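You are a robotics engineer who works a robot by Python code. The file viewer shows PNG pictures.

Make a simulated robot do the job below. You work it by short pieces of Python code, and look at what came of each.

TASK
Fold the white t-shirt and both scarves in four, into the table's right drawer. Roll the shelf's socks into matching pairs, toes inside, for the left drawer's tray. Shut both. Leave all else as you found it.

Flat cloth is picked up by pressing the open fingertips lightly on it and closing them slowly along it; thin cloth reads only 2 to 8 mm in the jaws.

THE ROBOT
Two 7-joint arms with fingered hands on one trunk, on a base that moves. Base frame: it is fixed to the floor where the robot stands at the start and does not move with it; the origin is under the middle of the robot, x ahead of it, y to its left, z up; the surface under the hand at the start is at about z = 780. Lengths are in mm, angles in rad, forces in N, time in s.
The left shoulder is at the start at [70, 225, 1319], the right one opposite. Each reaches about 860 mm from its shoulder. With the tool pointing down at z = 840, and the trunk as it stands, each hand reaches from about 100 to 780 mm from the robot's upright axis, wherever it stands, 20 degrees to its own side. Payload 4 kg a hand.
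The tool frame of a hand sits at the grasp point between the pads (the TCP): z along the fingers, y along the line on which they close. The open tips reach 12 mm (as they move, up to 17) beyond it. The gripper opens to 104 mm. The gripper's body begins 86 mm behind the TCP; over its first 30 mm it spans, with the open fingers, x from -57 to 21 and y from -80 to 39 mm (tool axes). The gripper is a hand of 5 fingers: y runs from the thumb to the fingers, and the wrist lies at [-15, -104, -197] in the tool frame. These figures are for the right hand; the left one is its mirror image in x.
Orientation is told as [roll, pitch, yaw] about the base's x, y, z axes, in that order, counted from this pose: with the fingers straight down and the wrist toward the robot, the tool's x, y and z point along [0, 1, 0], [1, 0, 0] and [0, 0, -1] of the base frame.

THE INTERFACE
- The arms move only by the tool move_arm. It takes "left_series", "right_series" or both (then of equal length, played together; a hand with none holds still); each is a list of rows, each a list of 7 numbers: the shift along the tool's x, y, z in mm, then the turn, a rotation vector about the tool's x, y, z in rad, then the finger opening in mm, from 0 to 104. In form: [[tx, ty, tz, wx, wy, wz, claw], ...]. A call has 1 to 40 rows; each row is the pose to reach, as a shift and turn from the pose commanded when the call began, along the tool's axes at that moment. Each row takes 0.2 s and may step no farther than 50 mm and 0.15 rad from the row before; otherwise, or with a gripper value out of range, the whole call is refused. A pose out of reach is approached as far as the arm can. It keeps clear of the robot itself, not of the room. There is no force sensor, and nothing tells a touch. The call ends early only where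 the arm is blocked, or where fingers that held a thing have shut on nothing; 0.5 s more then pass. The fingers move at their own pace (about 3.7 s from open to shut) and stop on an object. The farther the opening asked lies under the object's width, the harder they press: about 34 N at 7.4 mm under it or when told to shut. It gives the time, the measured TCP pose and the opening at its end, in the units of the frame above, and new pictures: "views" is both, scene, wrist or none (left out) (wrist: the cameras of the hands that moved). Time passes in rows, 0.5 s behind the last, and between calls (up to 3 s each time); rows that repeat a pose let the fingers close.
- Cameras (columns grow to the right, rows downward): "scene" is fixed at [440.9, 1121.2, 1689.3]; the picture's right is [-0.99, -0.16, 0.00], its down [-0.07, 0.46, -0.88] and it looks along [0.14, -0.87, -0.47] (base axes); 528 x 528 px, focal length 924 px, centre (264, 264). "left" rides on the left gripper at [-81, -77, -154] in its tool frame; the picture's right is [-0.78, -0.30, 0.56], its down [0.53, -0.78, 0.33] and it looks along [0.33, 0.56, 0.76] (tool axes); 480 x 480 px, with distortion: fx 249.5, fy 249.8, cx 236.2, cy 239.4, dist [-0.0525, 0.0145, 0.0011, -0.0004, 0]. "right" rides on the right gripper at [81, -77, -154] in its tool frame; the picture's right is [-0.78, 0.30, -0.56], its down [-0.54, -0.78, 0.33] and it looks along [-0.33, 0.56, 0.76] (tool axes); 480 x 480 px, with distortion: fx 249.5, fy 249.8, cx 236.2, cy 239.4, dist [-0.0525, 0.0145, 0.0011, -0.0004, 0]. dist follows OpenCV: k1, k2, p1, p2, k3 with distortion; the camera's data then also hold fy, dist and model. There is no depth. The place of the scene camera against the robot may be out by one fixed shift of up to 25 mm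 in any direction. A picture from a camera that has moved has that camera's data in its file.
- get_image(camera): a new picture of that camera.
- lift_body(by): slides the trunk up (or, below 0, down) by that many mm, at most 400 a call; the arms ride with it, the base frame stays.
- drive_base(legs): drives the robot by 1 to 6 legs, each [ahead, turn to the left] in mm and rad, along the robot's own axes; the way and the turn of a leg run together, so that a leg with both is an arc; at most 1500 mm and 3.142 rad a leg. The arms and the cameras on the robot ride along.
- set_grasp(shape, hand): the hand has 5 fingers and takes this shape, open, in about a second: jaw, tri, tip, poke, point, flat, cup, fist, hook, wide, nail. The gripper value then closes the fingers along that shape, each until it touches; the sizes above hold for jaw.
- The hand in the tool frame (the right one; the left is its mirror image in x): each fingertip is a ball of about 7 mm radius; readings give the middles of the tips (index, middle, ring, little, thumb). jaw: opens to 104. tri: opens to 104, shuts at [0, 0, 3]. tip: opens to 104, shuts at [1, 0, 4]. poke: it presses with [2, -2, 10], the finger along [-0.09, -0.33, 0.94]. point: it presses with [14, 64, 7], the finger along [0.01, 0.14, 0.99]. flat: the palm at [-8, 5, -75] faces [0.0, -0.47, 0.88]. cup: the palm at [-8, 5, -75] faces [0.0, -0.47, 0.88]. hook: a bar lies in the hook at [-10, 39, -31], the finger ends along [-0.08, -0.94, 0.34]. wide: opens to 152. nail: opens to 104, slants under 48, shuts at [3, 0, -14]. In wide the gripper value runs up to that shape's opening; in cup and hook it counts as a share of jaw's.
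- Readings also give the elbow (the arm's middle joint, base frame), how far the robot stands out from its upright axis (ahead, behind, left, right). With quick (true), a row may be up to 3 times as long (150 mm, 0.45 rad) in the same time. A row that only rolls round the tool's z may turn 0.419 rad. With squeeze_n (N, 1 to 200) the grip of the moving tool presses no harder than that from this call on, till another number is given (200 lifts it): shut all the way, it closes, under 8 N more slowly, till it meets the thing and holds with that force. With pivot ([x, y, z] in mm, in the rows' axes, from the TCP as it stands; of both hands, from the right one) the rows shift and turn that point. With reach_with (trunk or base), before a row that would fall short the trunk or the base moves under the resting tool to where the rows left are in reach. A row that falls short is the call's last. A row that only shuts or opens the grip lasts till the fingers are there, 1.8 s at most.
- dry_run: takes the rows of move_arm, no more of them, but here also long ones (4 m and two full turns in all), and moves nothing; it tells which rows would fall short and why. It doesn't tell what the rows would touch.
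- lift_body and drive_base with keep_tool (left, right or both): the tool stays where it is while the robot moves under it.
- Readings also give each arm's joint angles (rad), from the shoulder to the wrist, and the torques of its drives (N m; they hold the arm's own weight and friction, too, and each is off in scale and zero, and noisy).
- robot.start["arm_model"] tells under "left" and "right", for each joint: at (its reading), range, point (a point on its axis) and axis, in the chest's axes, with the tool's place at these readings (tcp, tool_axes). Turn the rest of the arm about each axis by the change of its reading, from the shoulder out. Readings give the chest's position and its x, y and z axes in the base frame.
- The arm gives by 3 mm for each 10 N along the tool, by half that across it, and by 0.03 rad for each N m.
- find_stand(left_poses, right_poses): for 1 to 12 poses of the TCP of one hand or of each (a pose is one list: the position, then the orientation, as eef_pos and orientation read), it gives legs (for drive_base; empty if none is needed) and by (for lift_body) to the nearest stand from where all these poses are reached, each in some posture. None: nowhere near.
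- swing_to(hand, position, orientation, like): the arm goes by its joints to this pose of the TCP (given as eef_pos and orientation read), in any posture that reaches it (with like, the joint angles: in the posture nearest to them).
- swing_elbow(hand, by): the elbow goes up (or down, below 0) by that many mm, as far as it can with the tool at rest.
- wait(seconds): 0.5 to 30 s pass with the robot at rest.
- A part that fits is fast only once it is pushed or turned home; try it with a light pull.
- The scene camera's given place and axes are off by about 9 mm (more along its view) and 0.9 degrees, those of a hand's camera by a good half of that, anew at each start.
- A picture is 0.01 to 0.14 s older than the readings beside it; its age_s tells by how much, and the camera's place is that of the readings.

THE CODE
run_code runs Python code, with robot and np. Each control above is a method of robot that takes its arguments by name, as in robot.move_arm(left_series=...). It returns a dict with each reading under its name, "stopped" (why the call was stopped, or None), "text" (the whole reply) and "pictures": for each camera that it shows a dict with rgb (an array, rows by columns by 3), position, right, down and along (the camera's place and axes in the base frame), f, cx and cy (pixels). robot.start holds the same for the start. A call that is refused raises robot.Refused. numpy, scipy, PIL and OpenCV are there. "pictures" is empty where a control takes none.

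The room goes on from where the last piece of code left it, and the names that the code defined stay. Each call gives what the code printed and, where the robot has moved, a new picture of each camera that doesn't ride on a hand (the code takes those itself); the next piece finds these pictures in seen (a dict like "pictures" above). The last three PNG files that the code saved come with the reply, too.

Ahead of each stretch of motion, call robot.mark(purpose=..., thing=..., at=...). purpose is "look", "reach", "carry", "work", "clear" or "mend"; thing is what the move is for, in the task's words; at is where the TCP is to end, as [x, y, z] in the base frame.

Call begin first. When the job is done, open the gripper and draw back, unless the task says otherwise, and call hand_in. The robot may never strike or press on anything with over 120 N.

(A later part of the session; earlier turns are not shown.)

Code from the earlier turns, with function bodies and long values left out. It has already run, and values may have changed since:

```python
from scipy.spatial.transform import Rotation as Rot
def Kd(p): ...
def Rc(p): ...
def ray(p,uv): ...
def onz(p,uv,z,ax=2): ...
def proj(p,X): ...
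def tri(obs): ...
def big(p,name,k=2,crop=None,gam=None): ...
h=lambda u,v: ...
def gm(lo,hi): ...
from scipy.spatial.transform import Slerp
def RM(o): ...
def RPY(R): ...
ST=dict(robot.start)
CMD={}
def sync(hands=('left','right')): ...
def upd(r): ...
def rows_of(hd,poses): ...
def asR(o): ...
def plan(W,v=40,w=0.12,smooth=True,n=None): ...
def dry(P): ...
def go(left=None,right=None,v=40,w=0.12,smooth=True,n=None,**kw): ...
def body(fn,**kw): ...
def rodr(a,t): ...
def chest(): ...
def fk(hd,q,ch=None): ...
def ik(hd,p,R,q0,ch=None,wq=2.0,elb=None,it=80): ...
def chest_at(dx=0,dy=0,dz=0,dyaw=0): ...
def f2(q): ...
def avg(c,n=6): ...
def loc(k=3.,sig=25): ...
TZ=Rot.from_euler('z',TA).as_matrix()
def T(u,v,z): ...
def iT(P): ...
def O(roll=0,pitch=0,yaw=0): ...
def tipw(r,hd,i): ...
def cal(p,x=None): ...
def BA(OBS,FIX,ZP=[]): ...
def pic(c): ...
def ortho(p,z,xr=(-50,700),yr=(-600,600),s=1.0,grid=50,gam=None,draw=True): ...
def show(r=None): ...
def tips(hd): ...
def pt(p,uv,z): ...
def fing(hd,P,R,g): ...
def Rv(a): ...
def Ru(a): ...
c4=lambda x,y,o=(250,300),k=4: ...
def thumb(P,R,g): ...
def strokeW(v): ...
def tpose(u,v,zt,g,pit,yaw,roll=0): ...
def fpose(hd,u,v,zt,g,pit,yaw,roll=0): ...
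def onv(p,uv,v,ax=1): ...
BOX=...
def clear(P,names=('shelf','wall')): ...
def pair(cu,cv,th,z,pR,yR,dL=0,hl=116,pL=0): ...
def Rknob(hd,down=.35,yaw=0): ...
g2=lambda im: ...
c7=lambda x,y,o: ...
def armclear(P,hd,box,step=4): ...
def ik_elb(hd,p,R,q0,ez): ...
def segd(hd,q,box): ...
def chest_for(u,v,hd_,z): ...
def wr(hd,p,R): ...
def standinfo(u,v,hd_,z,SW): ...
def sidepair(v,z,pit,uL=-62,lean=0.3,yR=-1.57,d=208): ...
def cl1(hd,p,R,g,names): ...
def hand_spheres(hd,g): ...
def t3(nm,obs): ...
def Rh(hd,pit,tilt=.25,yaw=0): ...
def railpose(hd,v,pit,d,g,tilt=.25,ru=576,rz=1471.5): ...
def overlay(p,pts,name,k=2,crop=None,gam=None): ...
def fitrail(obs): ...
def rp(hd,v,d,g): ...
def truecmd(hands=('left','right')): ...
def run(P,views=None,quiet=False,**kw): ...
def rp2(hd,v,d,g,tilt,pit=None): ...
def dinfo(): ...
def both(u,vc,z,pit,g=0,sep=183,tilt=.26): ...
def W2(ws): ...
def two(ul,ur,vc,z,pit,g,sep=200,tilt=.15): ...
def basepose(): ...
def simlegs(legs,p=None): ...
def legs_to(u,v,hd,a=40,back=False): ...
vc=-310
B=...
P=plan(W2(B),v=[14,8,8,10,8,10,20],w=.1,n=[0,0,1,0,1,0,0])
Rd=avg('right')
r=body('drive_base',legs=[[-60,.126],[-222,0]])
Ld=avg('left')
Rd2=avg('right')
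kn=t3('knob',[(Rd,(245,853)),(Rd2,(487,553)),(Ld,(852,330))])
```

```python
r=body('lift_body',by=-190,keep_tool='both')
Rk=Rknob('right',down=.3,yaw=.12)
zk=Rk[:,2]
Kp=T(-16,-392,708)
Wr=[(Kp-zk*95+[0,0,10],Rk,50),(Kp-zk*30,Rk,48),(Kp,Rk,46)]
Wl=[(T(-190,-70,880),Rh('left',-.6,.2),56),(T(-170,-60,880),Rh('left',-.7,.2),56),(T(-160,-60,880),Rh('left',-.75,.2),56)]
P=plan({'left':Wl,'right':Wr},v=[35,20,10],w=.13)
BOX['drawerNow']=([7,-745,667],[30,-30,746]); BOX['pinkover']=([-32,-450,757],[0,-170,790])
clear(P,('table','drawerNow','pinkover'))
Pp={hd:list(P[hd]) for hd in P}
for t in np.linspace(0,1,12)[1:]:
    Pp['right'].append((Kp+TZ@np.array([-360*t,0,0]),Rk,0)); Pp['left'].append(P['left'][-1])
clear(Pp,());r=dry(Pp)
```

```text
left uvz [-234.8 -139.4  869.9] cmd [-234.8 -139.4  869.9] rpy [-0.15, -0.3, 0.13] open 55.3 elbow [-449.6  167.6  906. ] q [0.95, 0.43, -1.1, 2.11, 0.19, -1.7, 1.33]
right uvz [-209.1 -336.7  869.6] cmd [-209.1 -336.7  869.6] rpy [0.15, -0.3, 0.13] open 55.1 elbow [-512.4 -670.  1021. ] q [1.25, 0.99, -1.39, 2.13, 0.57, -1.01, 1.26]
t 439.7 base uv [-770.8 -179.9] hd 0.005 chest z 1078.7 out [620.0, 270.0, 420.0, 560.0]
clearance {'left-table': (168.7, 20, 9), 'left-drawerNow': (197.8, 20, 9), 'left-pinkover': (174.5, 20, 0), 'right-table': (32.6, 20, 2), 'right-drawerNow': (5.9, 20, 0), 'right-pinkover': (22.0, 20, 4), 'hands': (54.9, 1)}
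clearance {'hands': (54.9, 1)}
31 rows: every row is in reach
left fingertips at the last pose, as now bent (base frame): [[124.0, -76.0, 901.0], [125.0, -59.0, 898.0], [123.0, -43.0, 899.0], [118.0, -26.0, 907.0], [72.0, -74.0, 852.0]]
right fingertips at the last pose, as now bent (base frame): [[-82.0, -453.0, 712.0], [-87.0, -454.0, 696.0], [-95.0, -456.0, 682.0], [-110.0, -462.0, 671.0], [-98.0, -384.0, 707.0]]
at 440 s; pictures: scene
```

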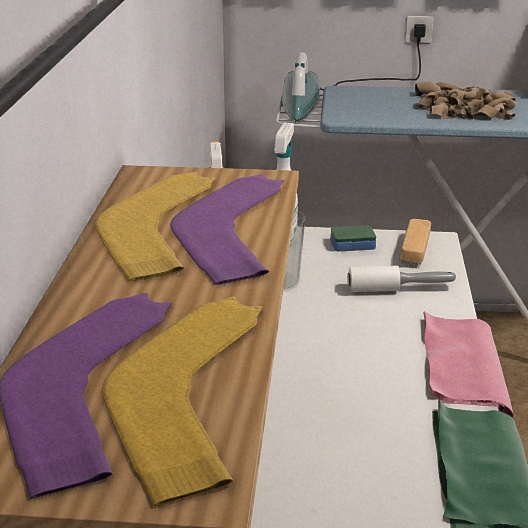

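```python
r=run(P,quiet=True)
r=go(right=[(None,None,10),(None,None,10)],n=[6,1],squeeze_n=30)
Rd=avg('right');big(Rd,'r.png',2)
if 20<ST['right_opening']<36:
    robot.mark(purpose='work',thing='right drawer',at=list(map(float,Kp+TZ@np.array([-362,0,0]))))
    r=go(right=[(Kp+TZ@np.array([-30,0,0]),None,None),(Kp+TZ@np.array([-335,0,0]),None,None),(Kp+TZ@np.array([-362,0,0]),None,None)],v=[10,24,9])
Ld=avg('left');Rd=avg('right');big(Ld,'l.png',2)
```

```text
left uvz [-160.   -58.8  879.1] cmd [-160.  -60.  880.] rpy [-0.19, -0.75, -0.0] open 55.3 elbow [-520.7  260.3  906. ] q [0.78, 0.76, -1.06, 2.06, -0.21, -0.99, 1.4]
right uvz [ -15.8 -387.6  708. ] cmd [ -16. -392.  708.] rpy [1.27, 0.0, -1.44] open 24.9 elbow [-496.5 -435.6  820. ] q [0.62, 0.13, -0.69, 0.94, -0.92, -0.98, 3.0]
t 446.1 base uv [-770.8 -179.9] hd 0.005 chest z 1078.1 out [770.0, 270.0, 520.0, 330.0]
left uvz [-159.9  -59.1  878.9] cmd [-160.  -60.  880.] rpy [-0.19, -0.75, -0.01] open 55.3 elbow [-520.7  260.3  906. ] q [0.78, 0.76, -1.06, 2.06, -0.21, -0.99, 1.4]
right uvz [-375.4 -390.6  708.3] cmd [-378. -392.  708.] rpy [1.27, -0.0, -1.44] open 24.9 elbow [-768.5 -556.3  792. ] q [-0.28, 0.52, -0.82, 2.07, -1.22, -1.45, 3.0]
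t 450.3 base uv [-770.8 -179.9] hd 0.005 chest z 1078.4 out [660.0, 270.0, 520.0, 450.0]
at 450 s; pictures: scene, r.png, l.png
```

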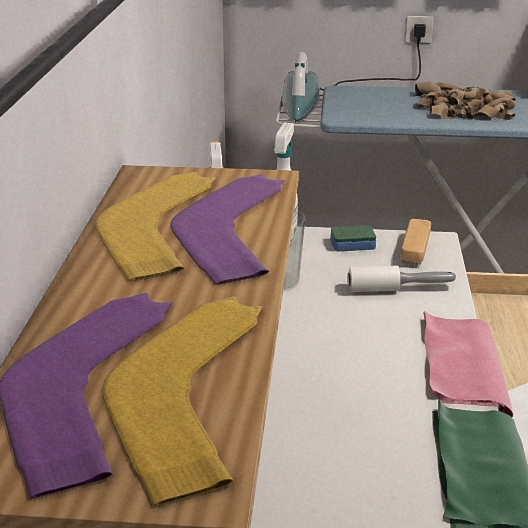

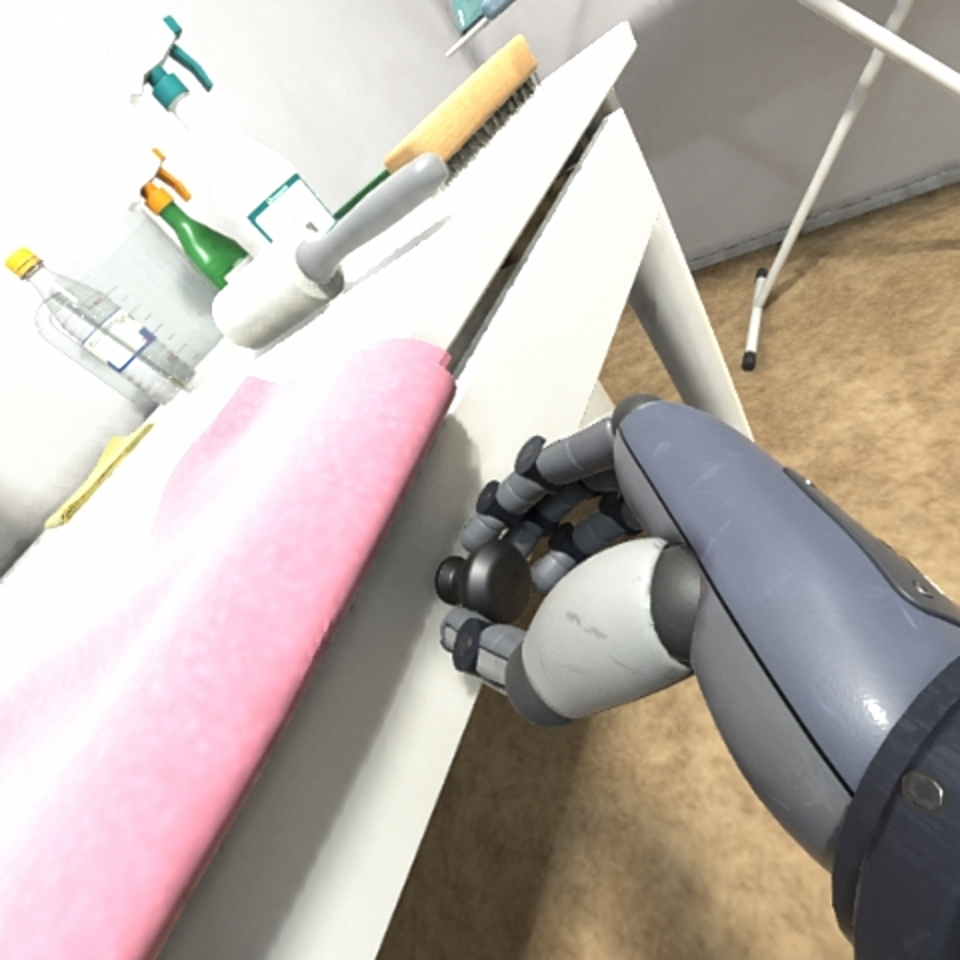

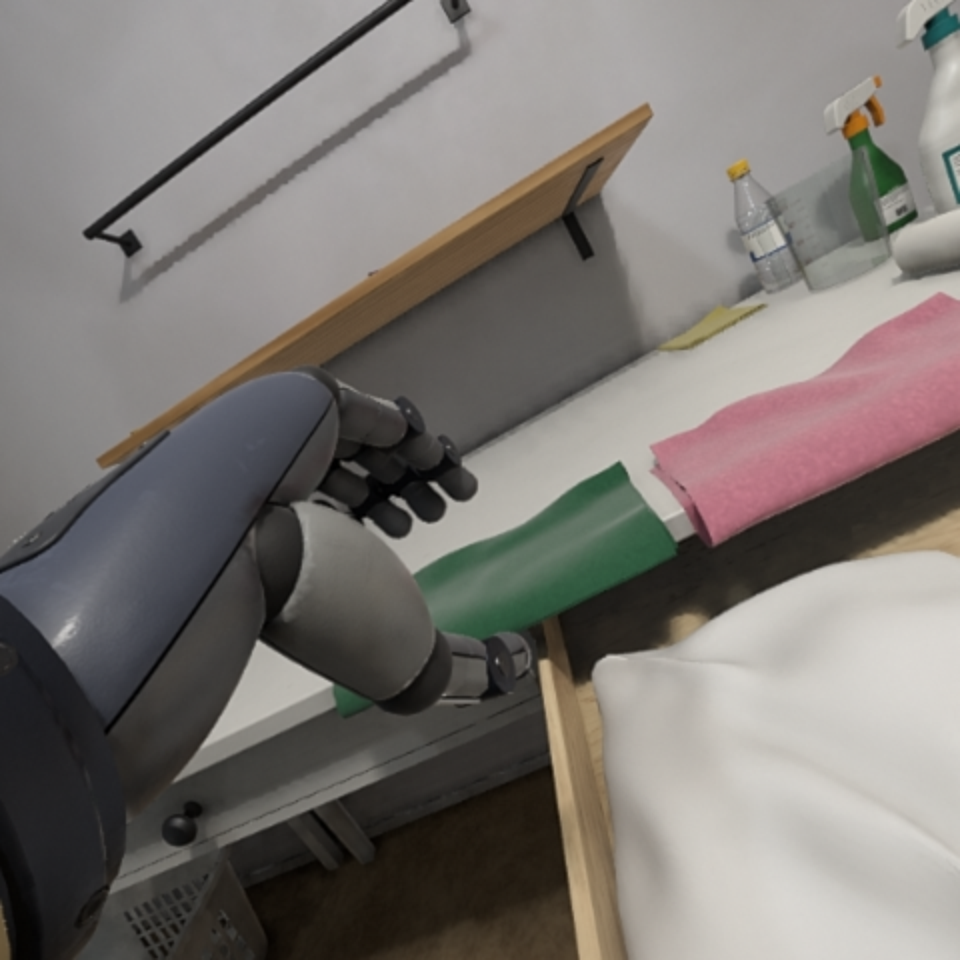

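```python
def tp2(hd,u,v,z,g,pit=-.95,tilt=.2):
    R=Rh(hd,pit,tilt); return (thumb(T(u,v,z),R,g),R,g)
robot.mark(purpose='reach',thing='pink scarf',at=list(map(float,T(-5,-410,790))))
K0=CMD['right'][0].copy(); sl=Slerp([0,1],Rot.from_matrix([Rk,Rh('right',-.9,.2)]))
Wr=[(K0+TZ@np.array([2,2,0]),Rk,46),(T(-408,-392,716),Rk,48),(T(-400,-400,800),sl(.25).as_matrix(),54),(T(-250,-408,840),sl(.75).as_matrix(),62),tp2('right',-75,-410,750,66)]
Wl=[(None,None,None),(None,None,None),(T(-150,-75,875),None,60),(T(-120,-150,850),Rh('left',-.85,.2),64),tp2('left',-75,-214,752,66)]
P=plan({'left':Wl,'right':Wr},v=[10,14,30,40,35],w=.13,n=[4,0,0,0,0])
BOX['shirt']=([-310,-290,680],[-10,-42,735]); BOX['knobR']=([-392,-409,690],[-357,-375,724])
clear(P,('table','frontR','sideR','shirt','pinkover'));r=dry(P);armclear(P,'left','frontR');armclear(P,'right','frontR')
if 'short' not in r['text']: r=run(P,squeeze_n=20)
Ld=avg('left');Rd=avg('right');big(Ld,'l.png',2);big(Rd,'r.png',2)
```

```text
clearance {'left-table': (36.3, 21, 9), 'left-frontR': (49.9, 21, 53), 'left-sideR': (96.3, 21, 53), 'left-shirt': (8.0, 21, 36), 'left-pinkover': (18.1, 21, 9), 'right-table': (34.6, 21, 9), 'right-frontR': (1.9, 4, 0), 'right-sideR': (306.9, 4, 39), 'right-shirt': (87.0, 21, 54), 'right-pinkover': (16.1, 21, 9), 'hands': (51.8, 21)}
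21 rows: every row is in reach
left fingertips at the last pose, as now bent (base frame): [[236.0, -221.0, 813.0], [238.0, -204.0, 811.0], [236.0, -188.0, 811.0], [229.0, -171.0, 819.0], [195.0, -218.0, 755.0]]
right fingertips at the last pose, as now bent (base frame): [[240.0, -407.0, 798.0], [246.0, -424.0, 799.0], [245.0, -440.0, 795.0], [240.0, -458.0, 802.0], [219.0, -414.0, 768.0]]
arm axis to frontR 81 last q [0.81, 0.17, -1.21, 1.22, -0.91, -0.8, 1.85]
arm axis to frontR 77 last q [0.59, 0.69, -0.87, 1.42, -1.12, -0.4, 2.14]
left uvz [ -53.8 -212.4  785.5] cmd [ -53.9 -213.3  787.1] rpy [-0.19, -0.94, -0.01] open 66.9 elbow [-467.4   78.7  850. ] q [0.78, 0.15, -1.15, 1.22, -0.93, -0.77, 1.81]
right uvz [ -54.  -411.3  784.4] cmd [ -53.9 -410.7  785.1] rpy [0.2, -0.95, -0.01] open 62.5 elbow [-546.  -598.3  859. ] q [0.56, 0.67, -0.82, 1.42, -1.12, -0.38, 2.1]
t 456.2 base uv [-770.8 -179.9] hd 0.005 chest z 1078.5 out [760.0, 270.0, 340.0, 500.0]
at 456 s; pictures: scene, l.png, r.png
```

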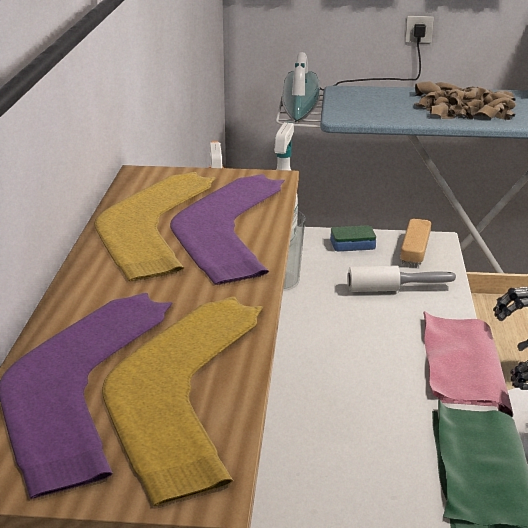

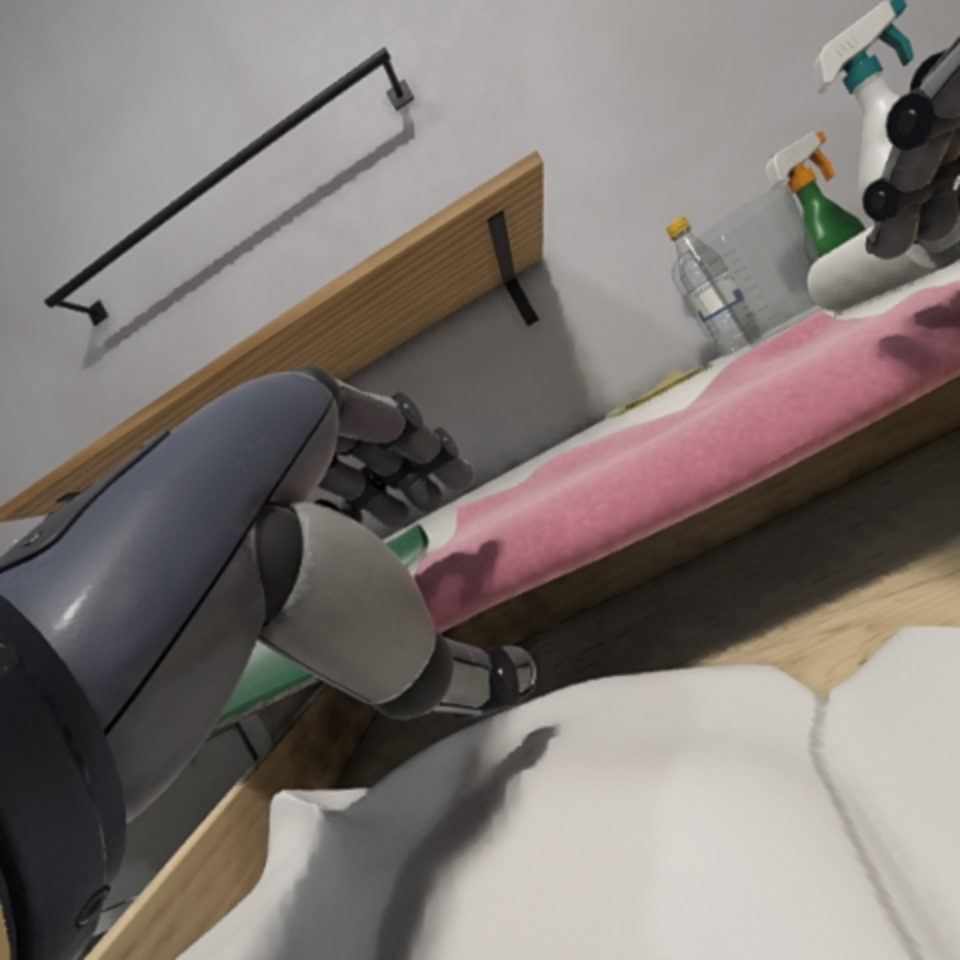

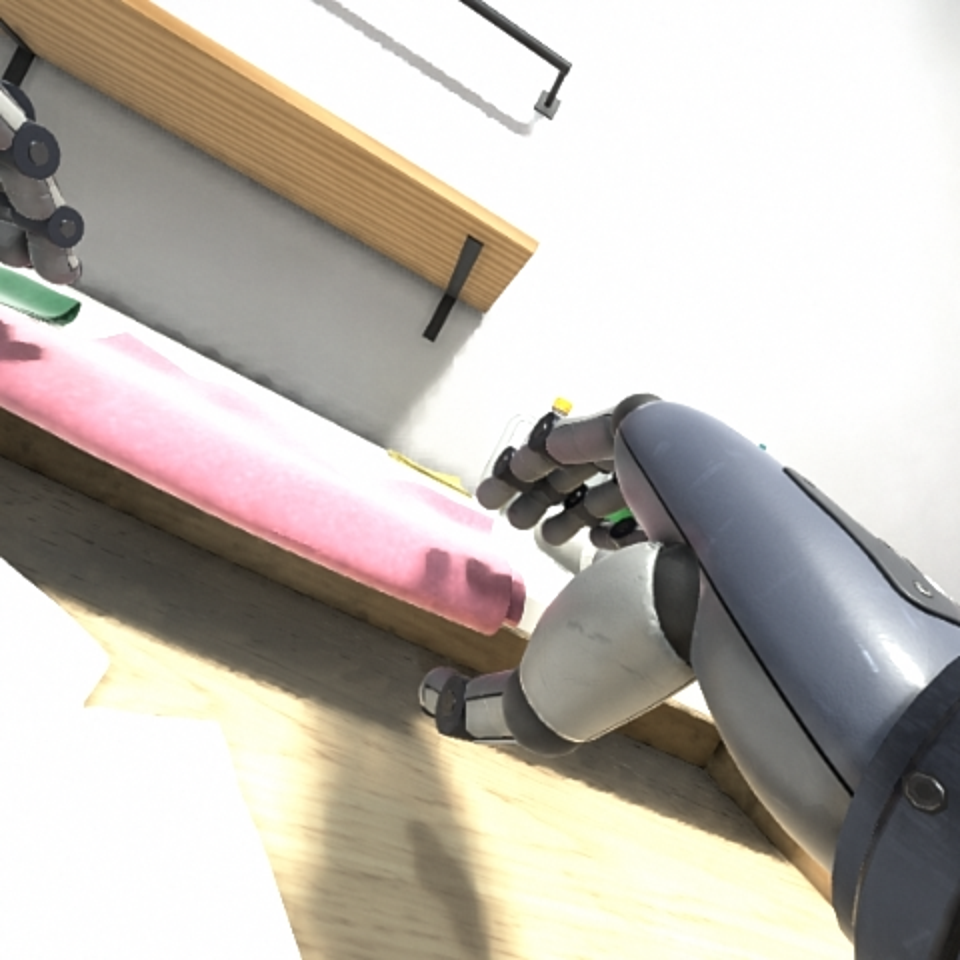

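```python
for p,a in ((Ld,(440,632)),(Ld,(540,585)),(Ld,(900,408)),(Rd,(488,633)),(Rd,(400,598)),(Rd,(30,425)),(Rd,(520,628))): print(onv(p,h(*a),-20,0).round(1))
def scoop(vl,vr):
    W={}
    for hd,v_ in (('left',vl),('right',vr)):
        W[hd]=[tp2(hd,-45,v_,743,66),tp2(hd,-10,v_,741,66),tp2(hd,-9,v_,770,40),tp2(hd,-7,v_,785,16),tp2(hd,-6,v_,787,0),(None,None,None)]
    return plan(W,v=[12,10,7,5,5,5],n=[0,0,5,5,4,2])
P=scoop(-214,-406); clear(P,('table','frontR','shirt')); r=dry(P)
```

```text
[ -20.  -179.   756.7]
[ -20.  -229.9  756. ]
[ -20.  -389.9  754.8]
[ -20.  -438.6  759.2]
[ -20.  -395.2  756.9]
[ -20.  -232.5  756.3]
[ -20.  -451.1  767.5]
clearance {'left-table': (-0.8, 15, 36), 'left-frontR': (55.8, 1, 53), 'left-shirt': (-3.0, 6, 36), 'right-table': (-0.8, 15, 36), 'right-frontR': (55.2, 1, 53), 'right-shirt': (77.6, 6, 54), 'hands': (47.5, 4)}
23 rows: every row is in reach
left fingertips at the last pose, as now bent (base frame): [[289.0, -217.0, 825.0], [290.0, -200.0, 823.0], [289.0, -184.0, 823.0], [281.0, -167.0, 831.0], [242.0, -215.0, 759.0]]
right fingertips at the last pose, as now bent (base frame): [[303.0, -398.0, 825.0], [306.0, -415.0, 824.0], [307.0, -431.0, 824.0], [303.0, -449.0, 831.0], [256.0, -408.0, 761.0]]
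at 456 s; pictures: scene
```

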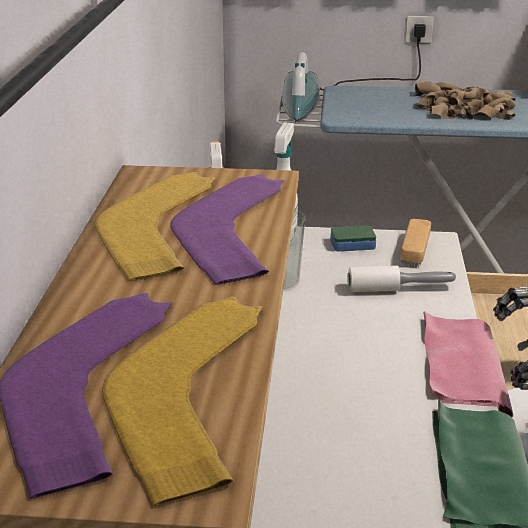

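```python
r=run(P,squeeze_n=25)
Ld=avg('left');Rd=avg('right');big(Ld,'l.png',2);big(Rd,'r.png',2)
```

```text
left uvz [  -2.9 -212.6  794.5] cmd [  -4.1 -213.3  795.2] rpy [-0.19, -0.95, -0.01] open 7.4 elbow [-442.5   49.7  874. ] q [0.88, 0.07, -1.15, 0.97, -0.99, -0.65, 1.94]
right uvz [  -4.4 -407.6  795. ] cmd [  -4.1 -406.7  795.2] rpy [0.2, -0.95, -0.0] open 5.1 elbow [-510.4 -564.9  860. ] q [0.67, 0.55, -0.77, 1.22, -1.22, -0.26, 2.15]
t 462.1 base uv [-770.8 -179.9] hd 0.005 chest z 1077.9 out [790.0, 270.0, 310.0, 460.0]
at 462 s; pictures: scene, l.png, r.png
```

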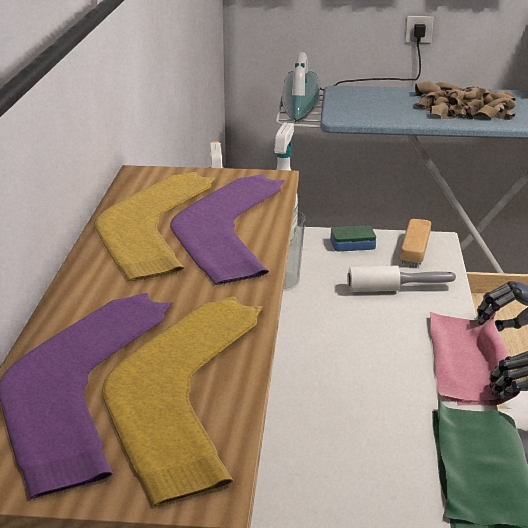

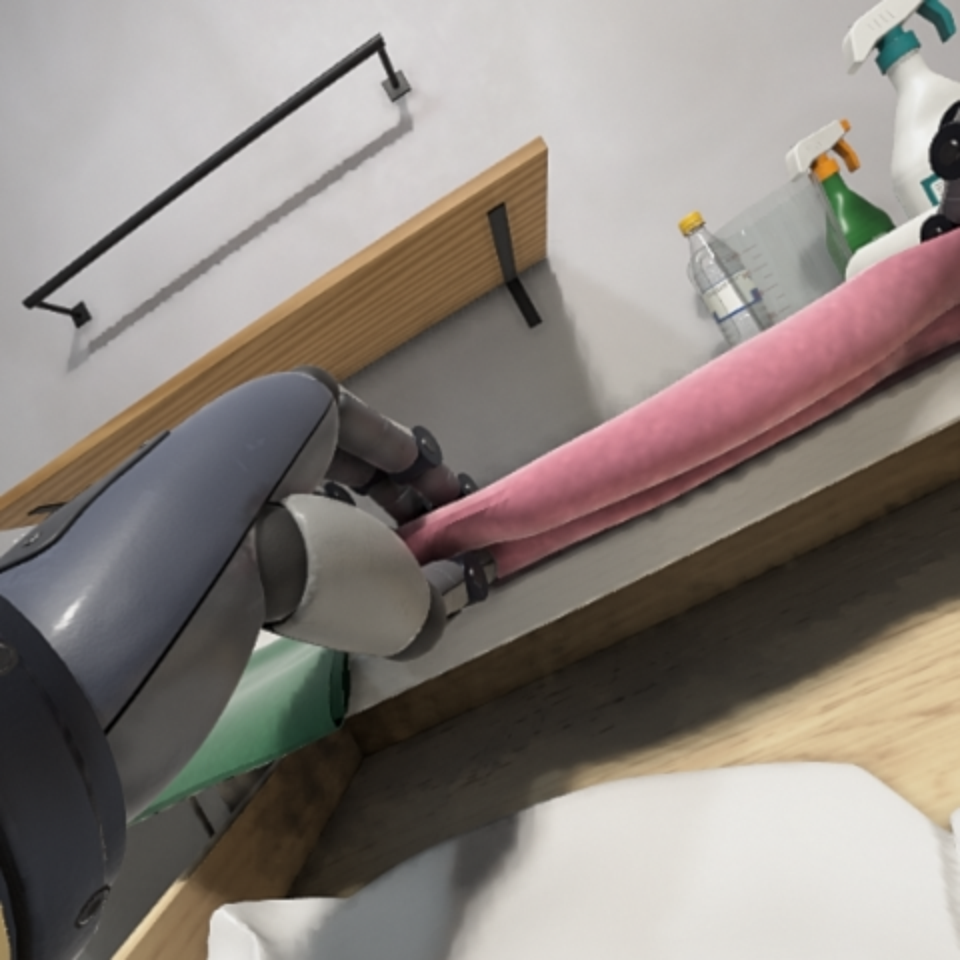

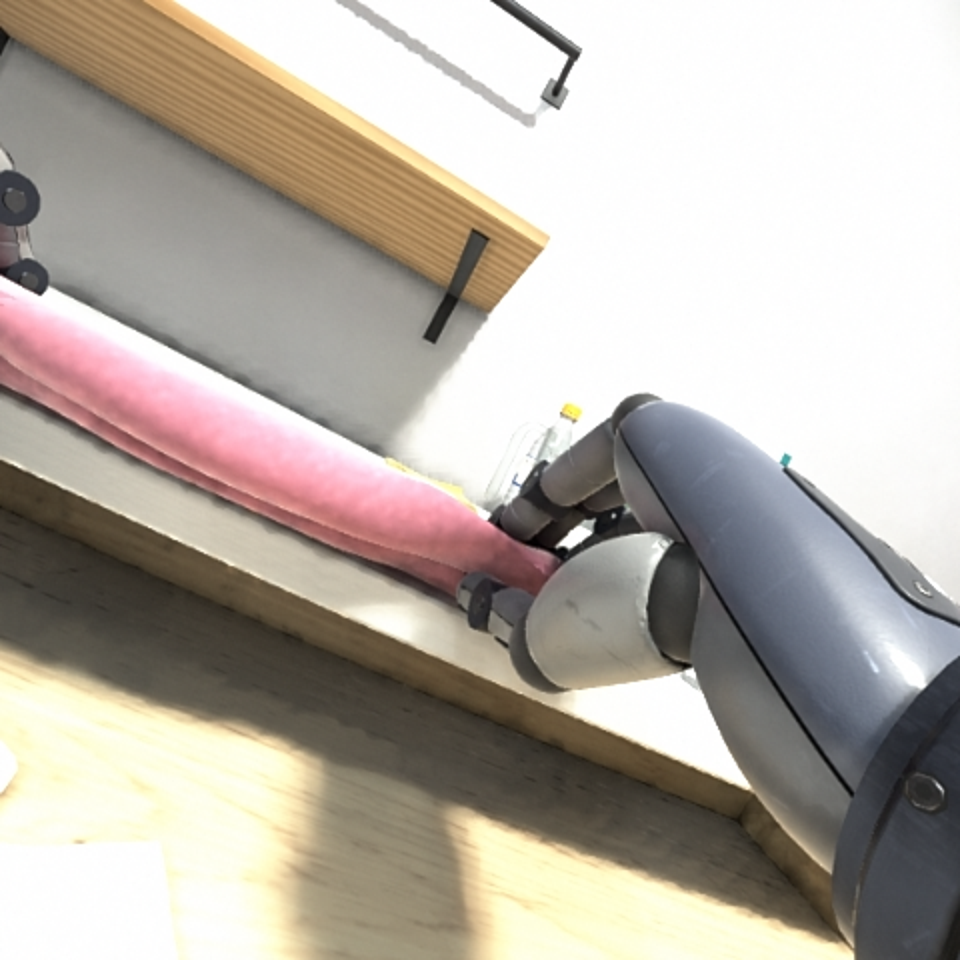

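```python
robot.mark(purpose='carry',thing='pink scarf',at=list(map(float,T(-160,-468,700))))
sp=194
def bt(u,vc,z,pit,g=0,tilt=.2,sep=None,yaw=0):
    sep=sep or sp; d=np.array([-np.sin(yaw),np.cos(yaw)])*sep/2
    return {'left':(T(u+d[0],vc+d[1],z),Rh('left',pit,tilt,yaw),g),'right':(T(u-d[0],vc-d[1],z),Rh('right',pit,tilt,yaw),g)}
P=plan(W2([bt(-25,-310,850,-.8),bt(-110,-290,925,-.6)]),v=[14,22]); r=dry(P)
if 'short' not in r['text']: r=run(P)
def virt(P,stand,dz=0):
    b=basepose(); Rr_=Rot.from_euler('z',b[2]-stand[2]).as_matrix(); o0=T(b[0],b[1],0); o1=T(stand[0],stand[1],0)
    return {hd:[(Rr_@(p-o1)+o0-[0,0,dz],Rr_@R,g) for p,R,g in ps] for hd,ps in P.items()}
def poses(ws,k=4):
    out={}
    for hd in ws[0]:
        L=[ws[0][hd]]
        for a,b in zip(ws[:-1],ws[1:]):
            sl=Slerp([0,1],Rot.from_matrix([a[hd][1],b[hd][1]]))
            L+=[(a[hd][0]+(b[hd][0]-a[hd][0])*t,sl(t).as_matrix(),b[hd][2]) for t in np.linspace(0,1,k+1)[1:]]
        out[hd]=L
    return out
vc=-566
ws=[bt(-60,vc,900,-.6),bt(-22,vc,812,-.6),bt(-80,vc,755,-.65),bt(-150,vc,702,-.65),bt(-110,vc,696,-.15,50),bt(-65,vc,696,-.15,50),bt(-160,vc,812,-.6),bt(-290,vc,705,-.2)]
for st in ((-670,-230,-.55),(-660,-260,-.5),(-650,-300,-.45)):
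    r=robot.dry_run(**{hd+'_series':rows_of(hd,ps) for hd,ps in virt(poses(ws),st).items()}); print(st,[l for l in r['text'].split('\n') if 'fingertips' not in l])
Ld=avg('left');Rd=avg('right');big(Ld,'l.png',2);big(Rd,'r.png',2)
```

```text
10 rows: every row is in reach
left fingertips at the last pose, as now bent (base frame): [[168.0, -207.0, 929.0], [167.0, -189.0, 926.0], [164.0, -172.0, 923.0], [157.0, -156.0, 931.0], [154.0, -202.0, 922.0]]
right fingertips at the last pose, as now bent (base frame): [[183.0, -392.0, 927.0], [182.0, -405.0, 925.0], [181.0, -420.0, 923.0], [177.0, -438.0, 931.0], [167.0, -395.0, 922.0]]
left uvz [-110.1 -192.5  924.2] cmd [-110. -193.  925.] rpy [-0.19, -0.6, -0.0] open 4.9 elbow [-424.5  128.6  921. ] q [1.03, 0.31, -1.07, 1.74, 0.02, -1.23, 1.2]
right uvz [-110.4 -387.5  924.9] cmd [-110. -387.  925.] rpy [0.2, -0.6, -0.0] open 3.8 elbow [-512.4 -671.  1024. ] q [1.27, 1.0, -1.36, 1.91, 0.28, -0.79, 1.41]
t 465.4 base uv [-770.8 -179.9] hd 0.005 chest z 1078.3 out [690.0, 270.0, 380.0, 560.0]
(-670, -230, -0.55) ['every row is in reach']
(-660, -260, -0.5) ['every row is in reach']
(-650, -300, -0.45) ['every row is in reach']
at 466 s; pictures: scene, l.png, r.png
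```

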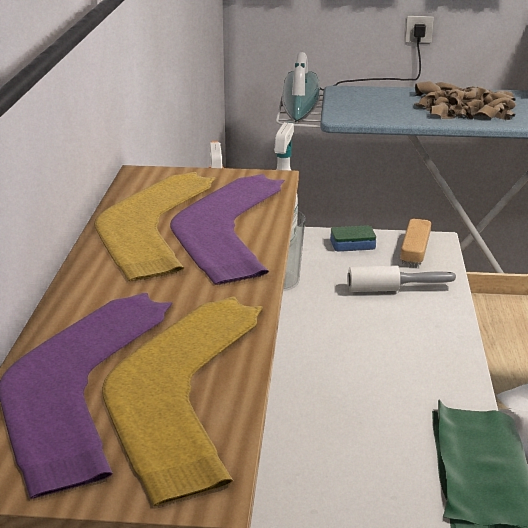

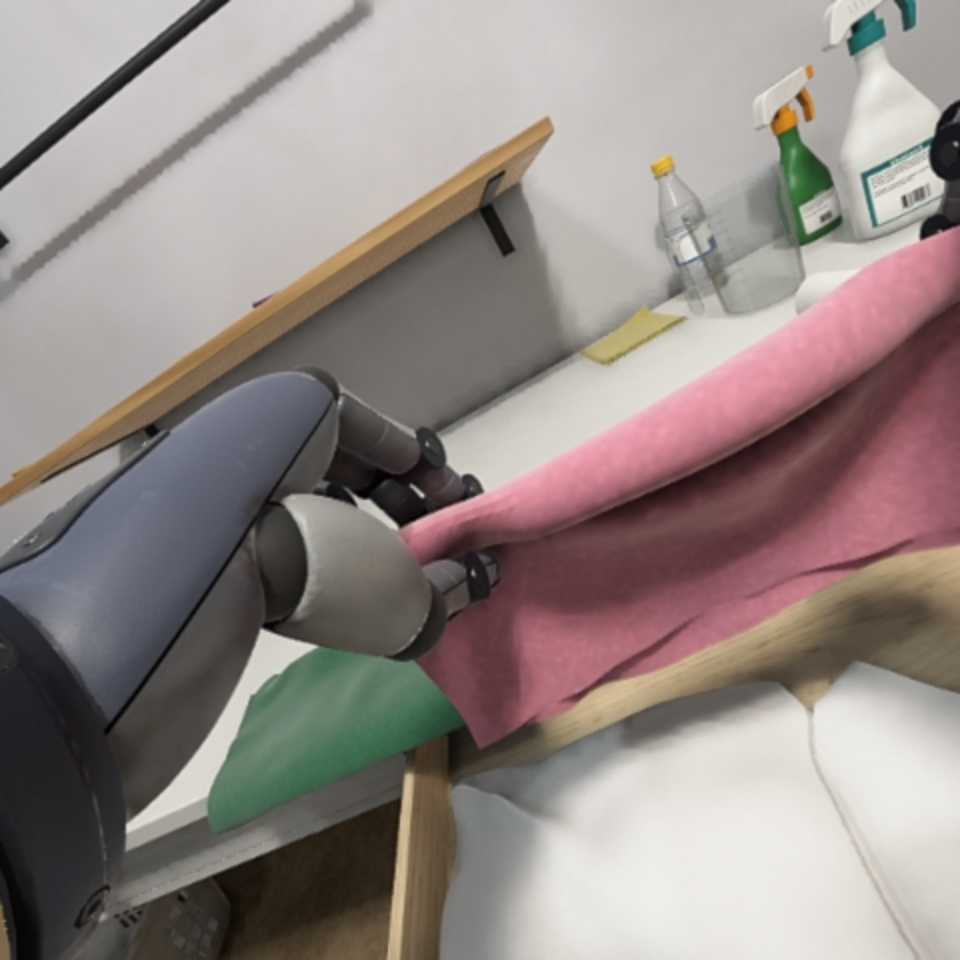

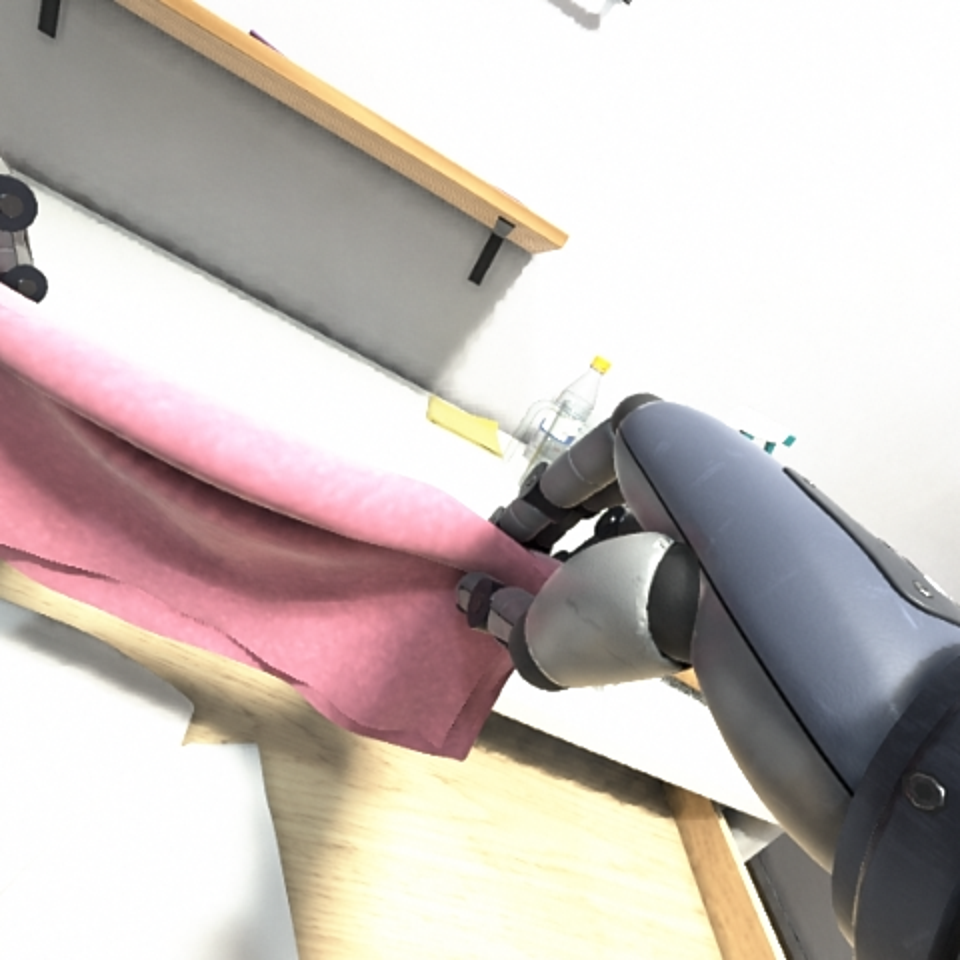

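```python
r=body('drive_base',legs=[[20,-.5],[92,0]])
BOX['sideR2']=([-340,-745,667],[0,-732,731])
vc=-566
ws=[bt(-75,-590,890,-.6,yaw=-.15),bt(-24,vc,830,-.6),bt(-26,vc,805,-.6),bt(-80,vc,765,-.6),bt(-130,vc,724,-.58),bt(-158,vc,706,-.55)]
P=plan(W2(ws),v=[20,18,10,14,14,9],w=.09); clear(P,('table','frontR','sideR2','floorR')); r=dry(P)
if 'short' not in r['text']: r=run(P)
Ld=avg('left');Rd=avg('right');big(Ld,'l.png',2);big(Rd,'r.png',2)
```

```text
left uvz [ -99.2 -558.2  925.2] cmd [ -99.2 -558.2  925.2] rpy [-0.2, -0.6, -0.5] open 4.9 elbow [-219.1 -124.7  921. ] q [1.02, 0.31, -1.06, 1.74, 0.02, -1.22, 1.2]
right uvz [-192.6 -729.   925.1] cmd [-192.6 -729.   925.1] rpy [0.2, -0.6, -0.51] open 3.8 elbow [-680.5 -783.6 1024. ] q [1.27, 1.0, -1.36, 1.91, 0.29, -0.79, 1.41]
t 469.6 base uv [-673.8 -230.7] hd -0.493 chest z 1078.3 out [690.0, 270.0, 380.0, 560.0]
clearance {'left-table': (19.4, 14, 9), 'left-frontR': (20.2, 27, 52), 'left-sideR2': (203.7, 27, 54), 'left-floorR': (10.3, 27, 36), 'right-table': (19.4, 14, 9), 'right-frontR': (20.2, 27, 52), 'right-sideR2': (11.0, 27, 29), 'right-floorR': (10.3, 27, 36), 'hands': (46.8, 2)}
27 rows: every row is in reach
left fingertips at the last pose, as now bent (base frame): [[141.0, -488.0, 709.0], [141.0, -468.0, 705.0], [137.0, -452.0, 702.0], [131.0, -435.0, 711.0], [127.0, -482.0, 704.0]]
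right fingertips at the last pose, as now bent (base frame): [[156.0, -670.0, 707.0], [156.0, -682.0, 705.0], [154.0, -700.0, 703.0], [151.0, -716.0, 711.0], [142.0, -673.0, 702.0]]
left uvz [-157.3 -469.   705.3] cmd [-158. -469.  706.] rpy [-0.2, -0.55, 0.0] open 4.9 elbow [-311.  -106.7  813. ] q [0.6, 0.23, -1.25, 1.64, -0.57, -1.57, 1.7]
right uvz [-156.7 -662.8  705.3] cmd [-158. -663.  706.] rpy [0.2, -0.55, -0.0] open 3.8 elbow [-630.3 -743.3  933. ] q [0.96, 0.74, -1.45, 1.35, 0.63, 0.02, 0.73]
t 476.2 base uv [-673.8 -230.8] hd -0.493 chest z 1078.1 out [700.0, 270.0, 350.0, 500.0]
at 476 s; pictures: scene, l.png, r.png
```

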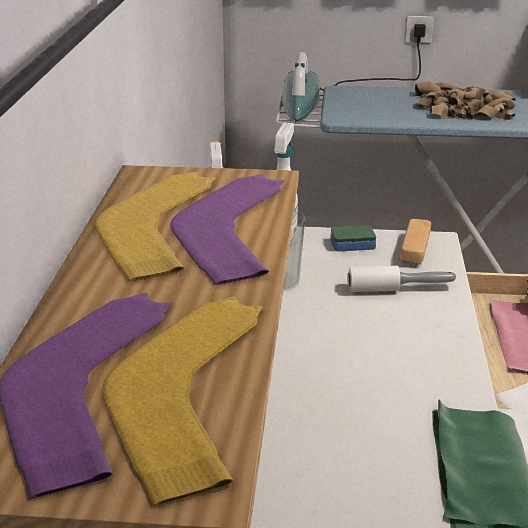

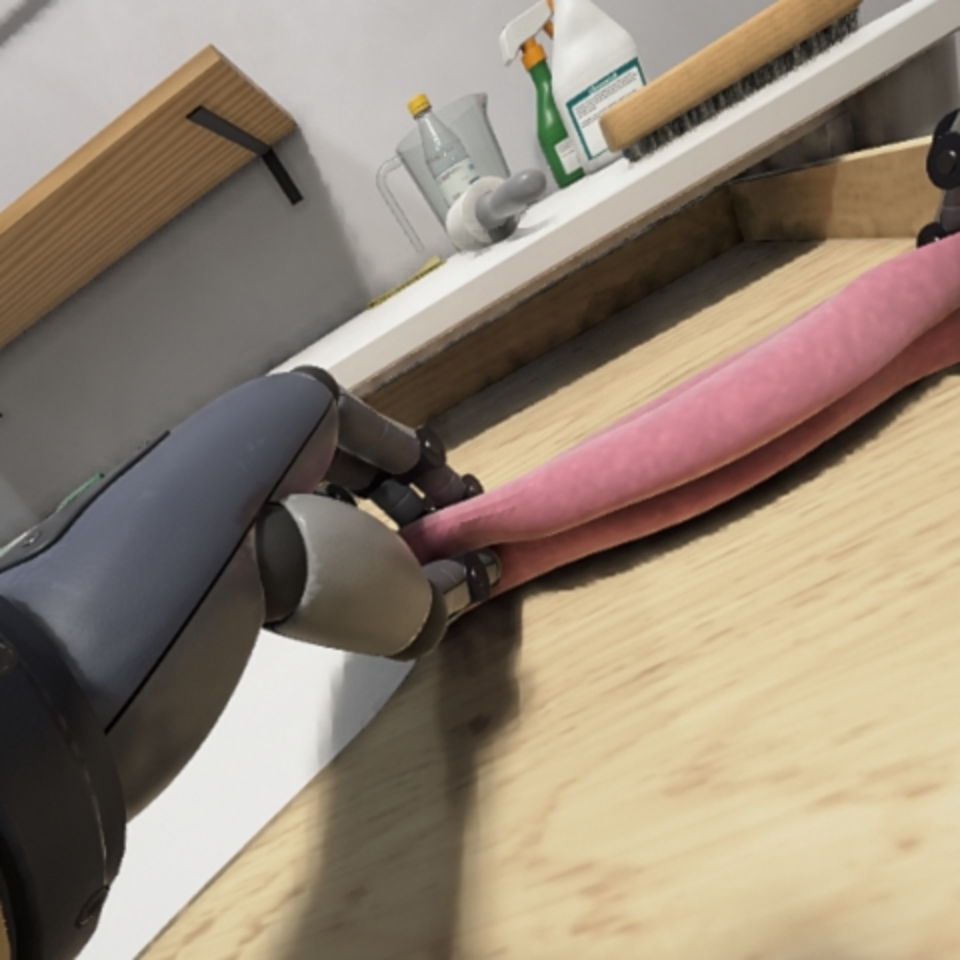

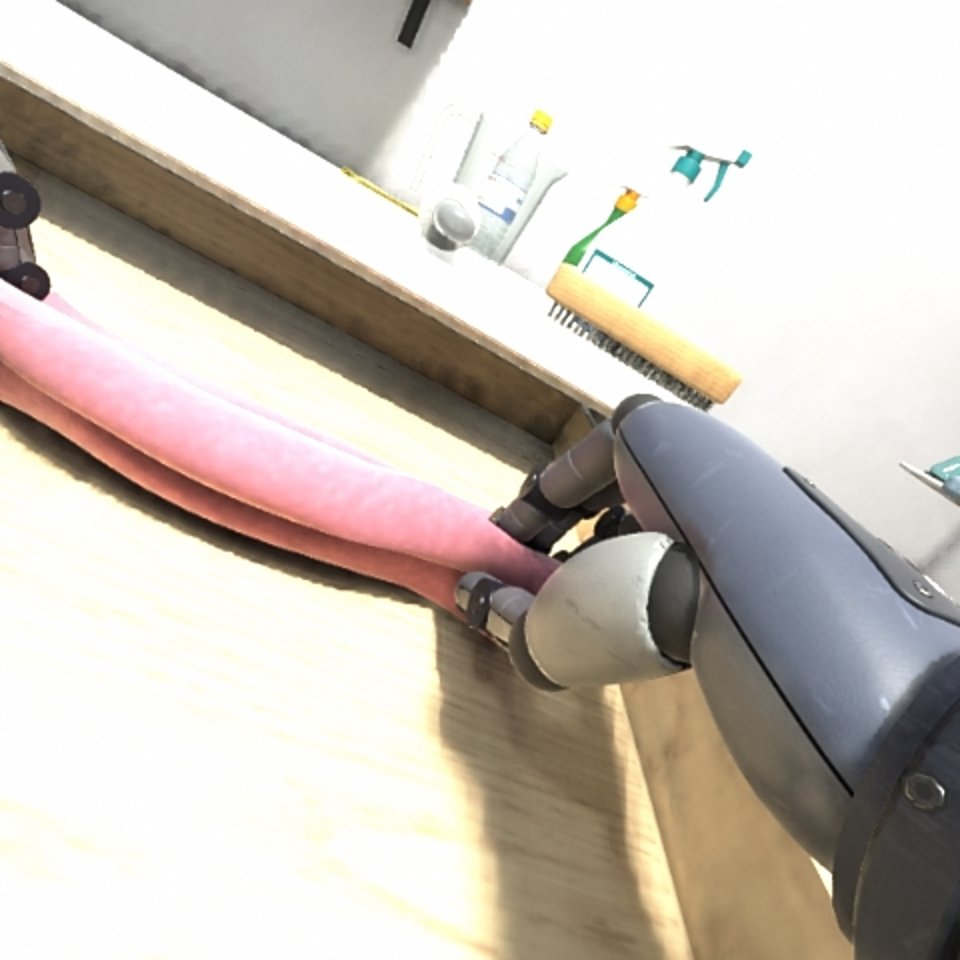

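```python
def tb(u,vc,z,g,pit,tilt=.2): return {'left':tp2('left',u,vc+sp/2,z,g,pit,tilt),'right':tp2('right',u,vc-sp/2,z,g,pit,tilt)}
robot.mark(purpose='clear',thing='pink scarf',at=list(map(float,T(-150,-469,770))))
ws=[tb(-178,vc,693,24,-.55),tb(-203,vc,693,48,-.5),tb(-205,vc,725,54,-.4),bt(-135,vc,765,-.2,54)]
P=plan(W2(ws),v=[8,8,12,18],w=.09,n=[4,4,0,0]); clear(P,('table','frontR','sideR2','floorR')); r=dry(P)
if 'short' not in r['text']: r=run(P)
Ld=avg('left');Rd=avg('right');big(Ld,'l.png',2)
ortho(Ld,688,xr=(-260,60),yr=(-760,-350),s=2).save('ol.png'); ortho(Rd,688,xr=(-260,60),yr=(-760,-350),s=2).save('or.png')
```

```text
clearance {'left-table': (88.3, 14, 11), 'left-frontR': (18.4, 4, 52), 'left-sideR2': (203.9, 1, 54), 'left-floorR': (2.9, 6, 36), 'right-table': (88.3, 14, 11), 'right-frontR': (18.4, 4, 52), 'right-sideR2': (11.0, 1, 29), 'right-floorR': (2.9, 6, 36), 'hands': (48.4, 14)}
14 rows: every row is in reach
left fingertips at the last pose, as now bent (base frame): [[165.0, -486.0, 764.0], [163.0, -467.0, 760.0], [158.0, -451.0, 758.0], [156.0, -434.0, 768.0], [149.0, -481.0, 763.0]]
right fingertips at the last pose, as now bent (base frame): [[179.0, -668.0, 761.0], [178.0, -681.0, 761.0], [176.0, -698.0, 759.0], [176.0, -714.0, 768.0], [164.0, -670.0, 762.0]]
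left uvz [-133.8 -468.3  762.8] cmd [-135. -469.  765.] rpy [-0.2, -0.2, -0.0] open 53.2 elbow [-284.8 -117.7  836. ] q [0.7, 0.23, -0.97, 1.74, -0.11, -1.65, 1.43]
right uvz [-134.3 -662.1  762.6] cmd [-135. -663.  765.] rpy [0.2, -0.2, -0.0] open 52.8 elbow [-512.6 -713.1 1129. ] q [1.79, 0.42, -2.54, 1.3, 0.79, 0.11, 1.5]
t 480.5 base uv [-673.8 -230.8] hd -0.493 chest z 1077.6 out [750.0, 270.0, 350.0, 430.0]
at 480 s; pictures: scene, l.png, ol.png, or.png
```

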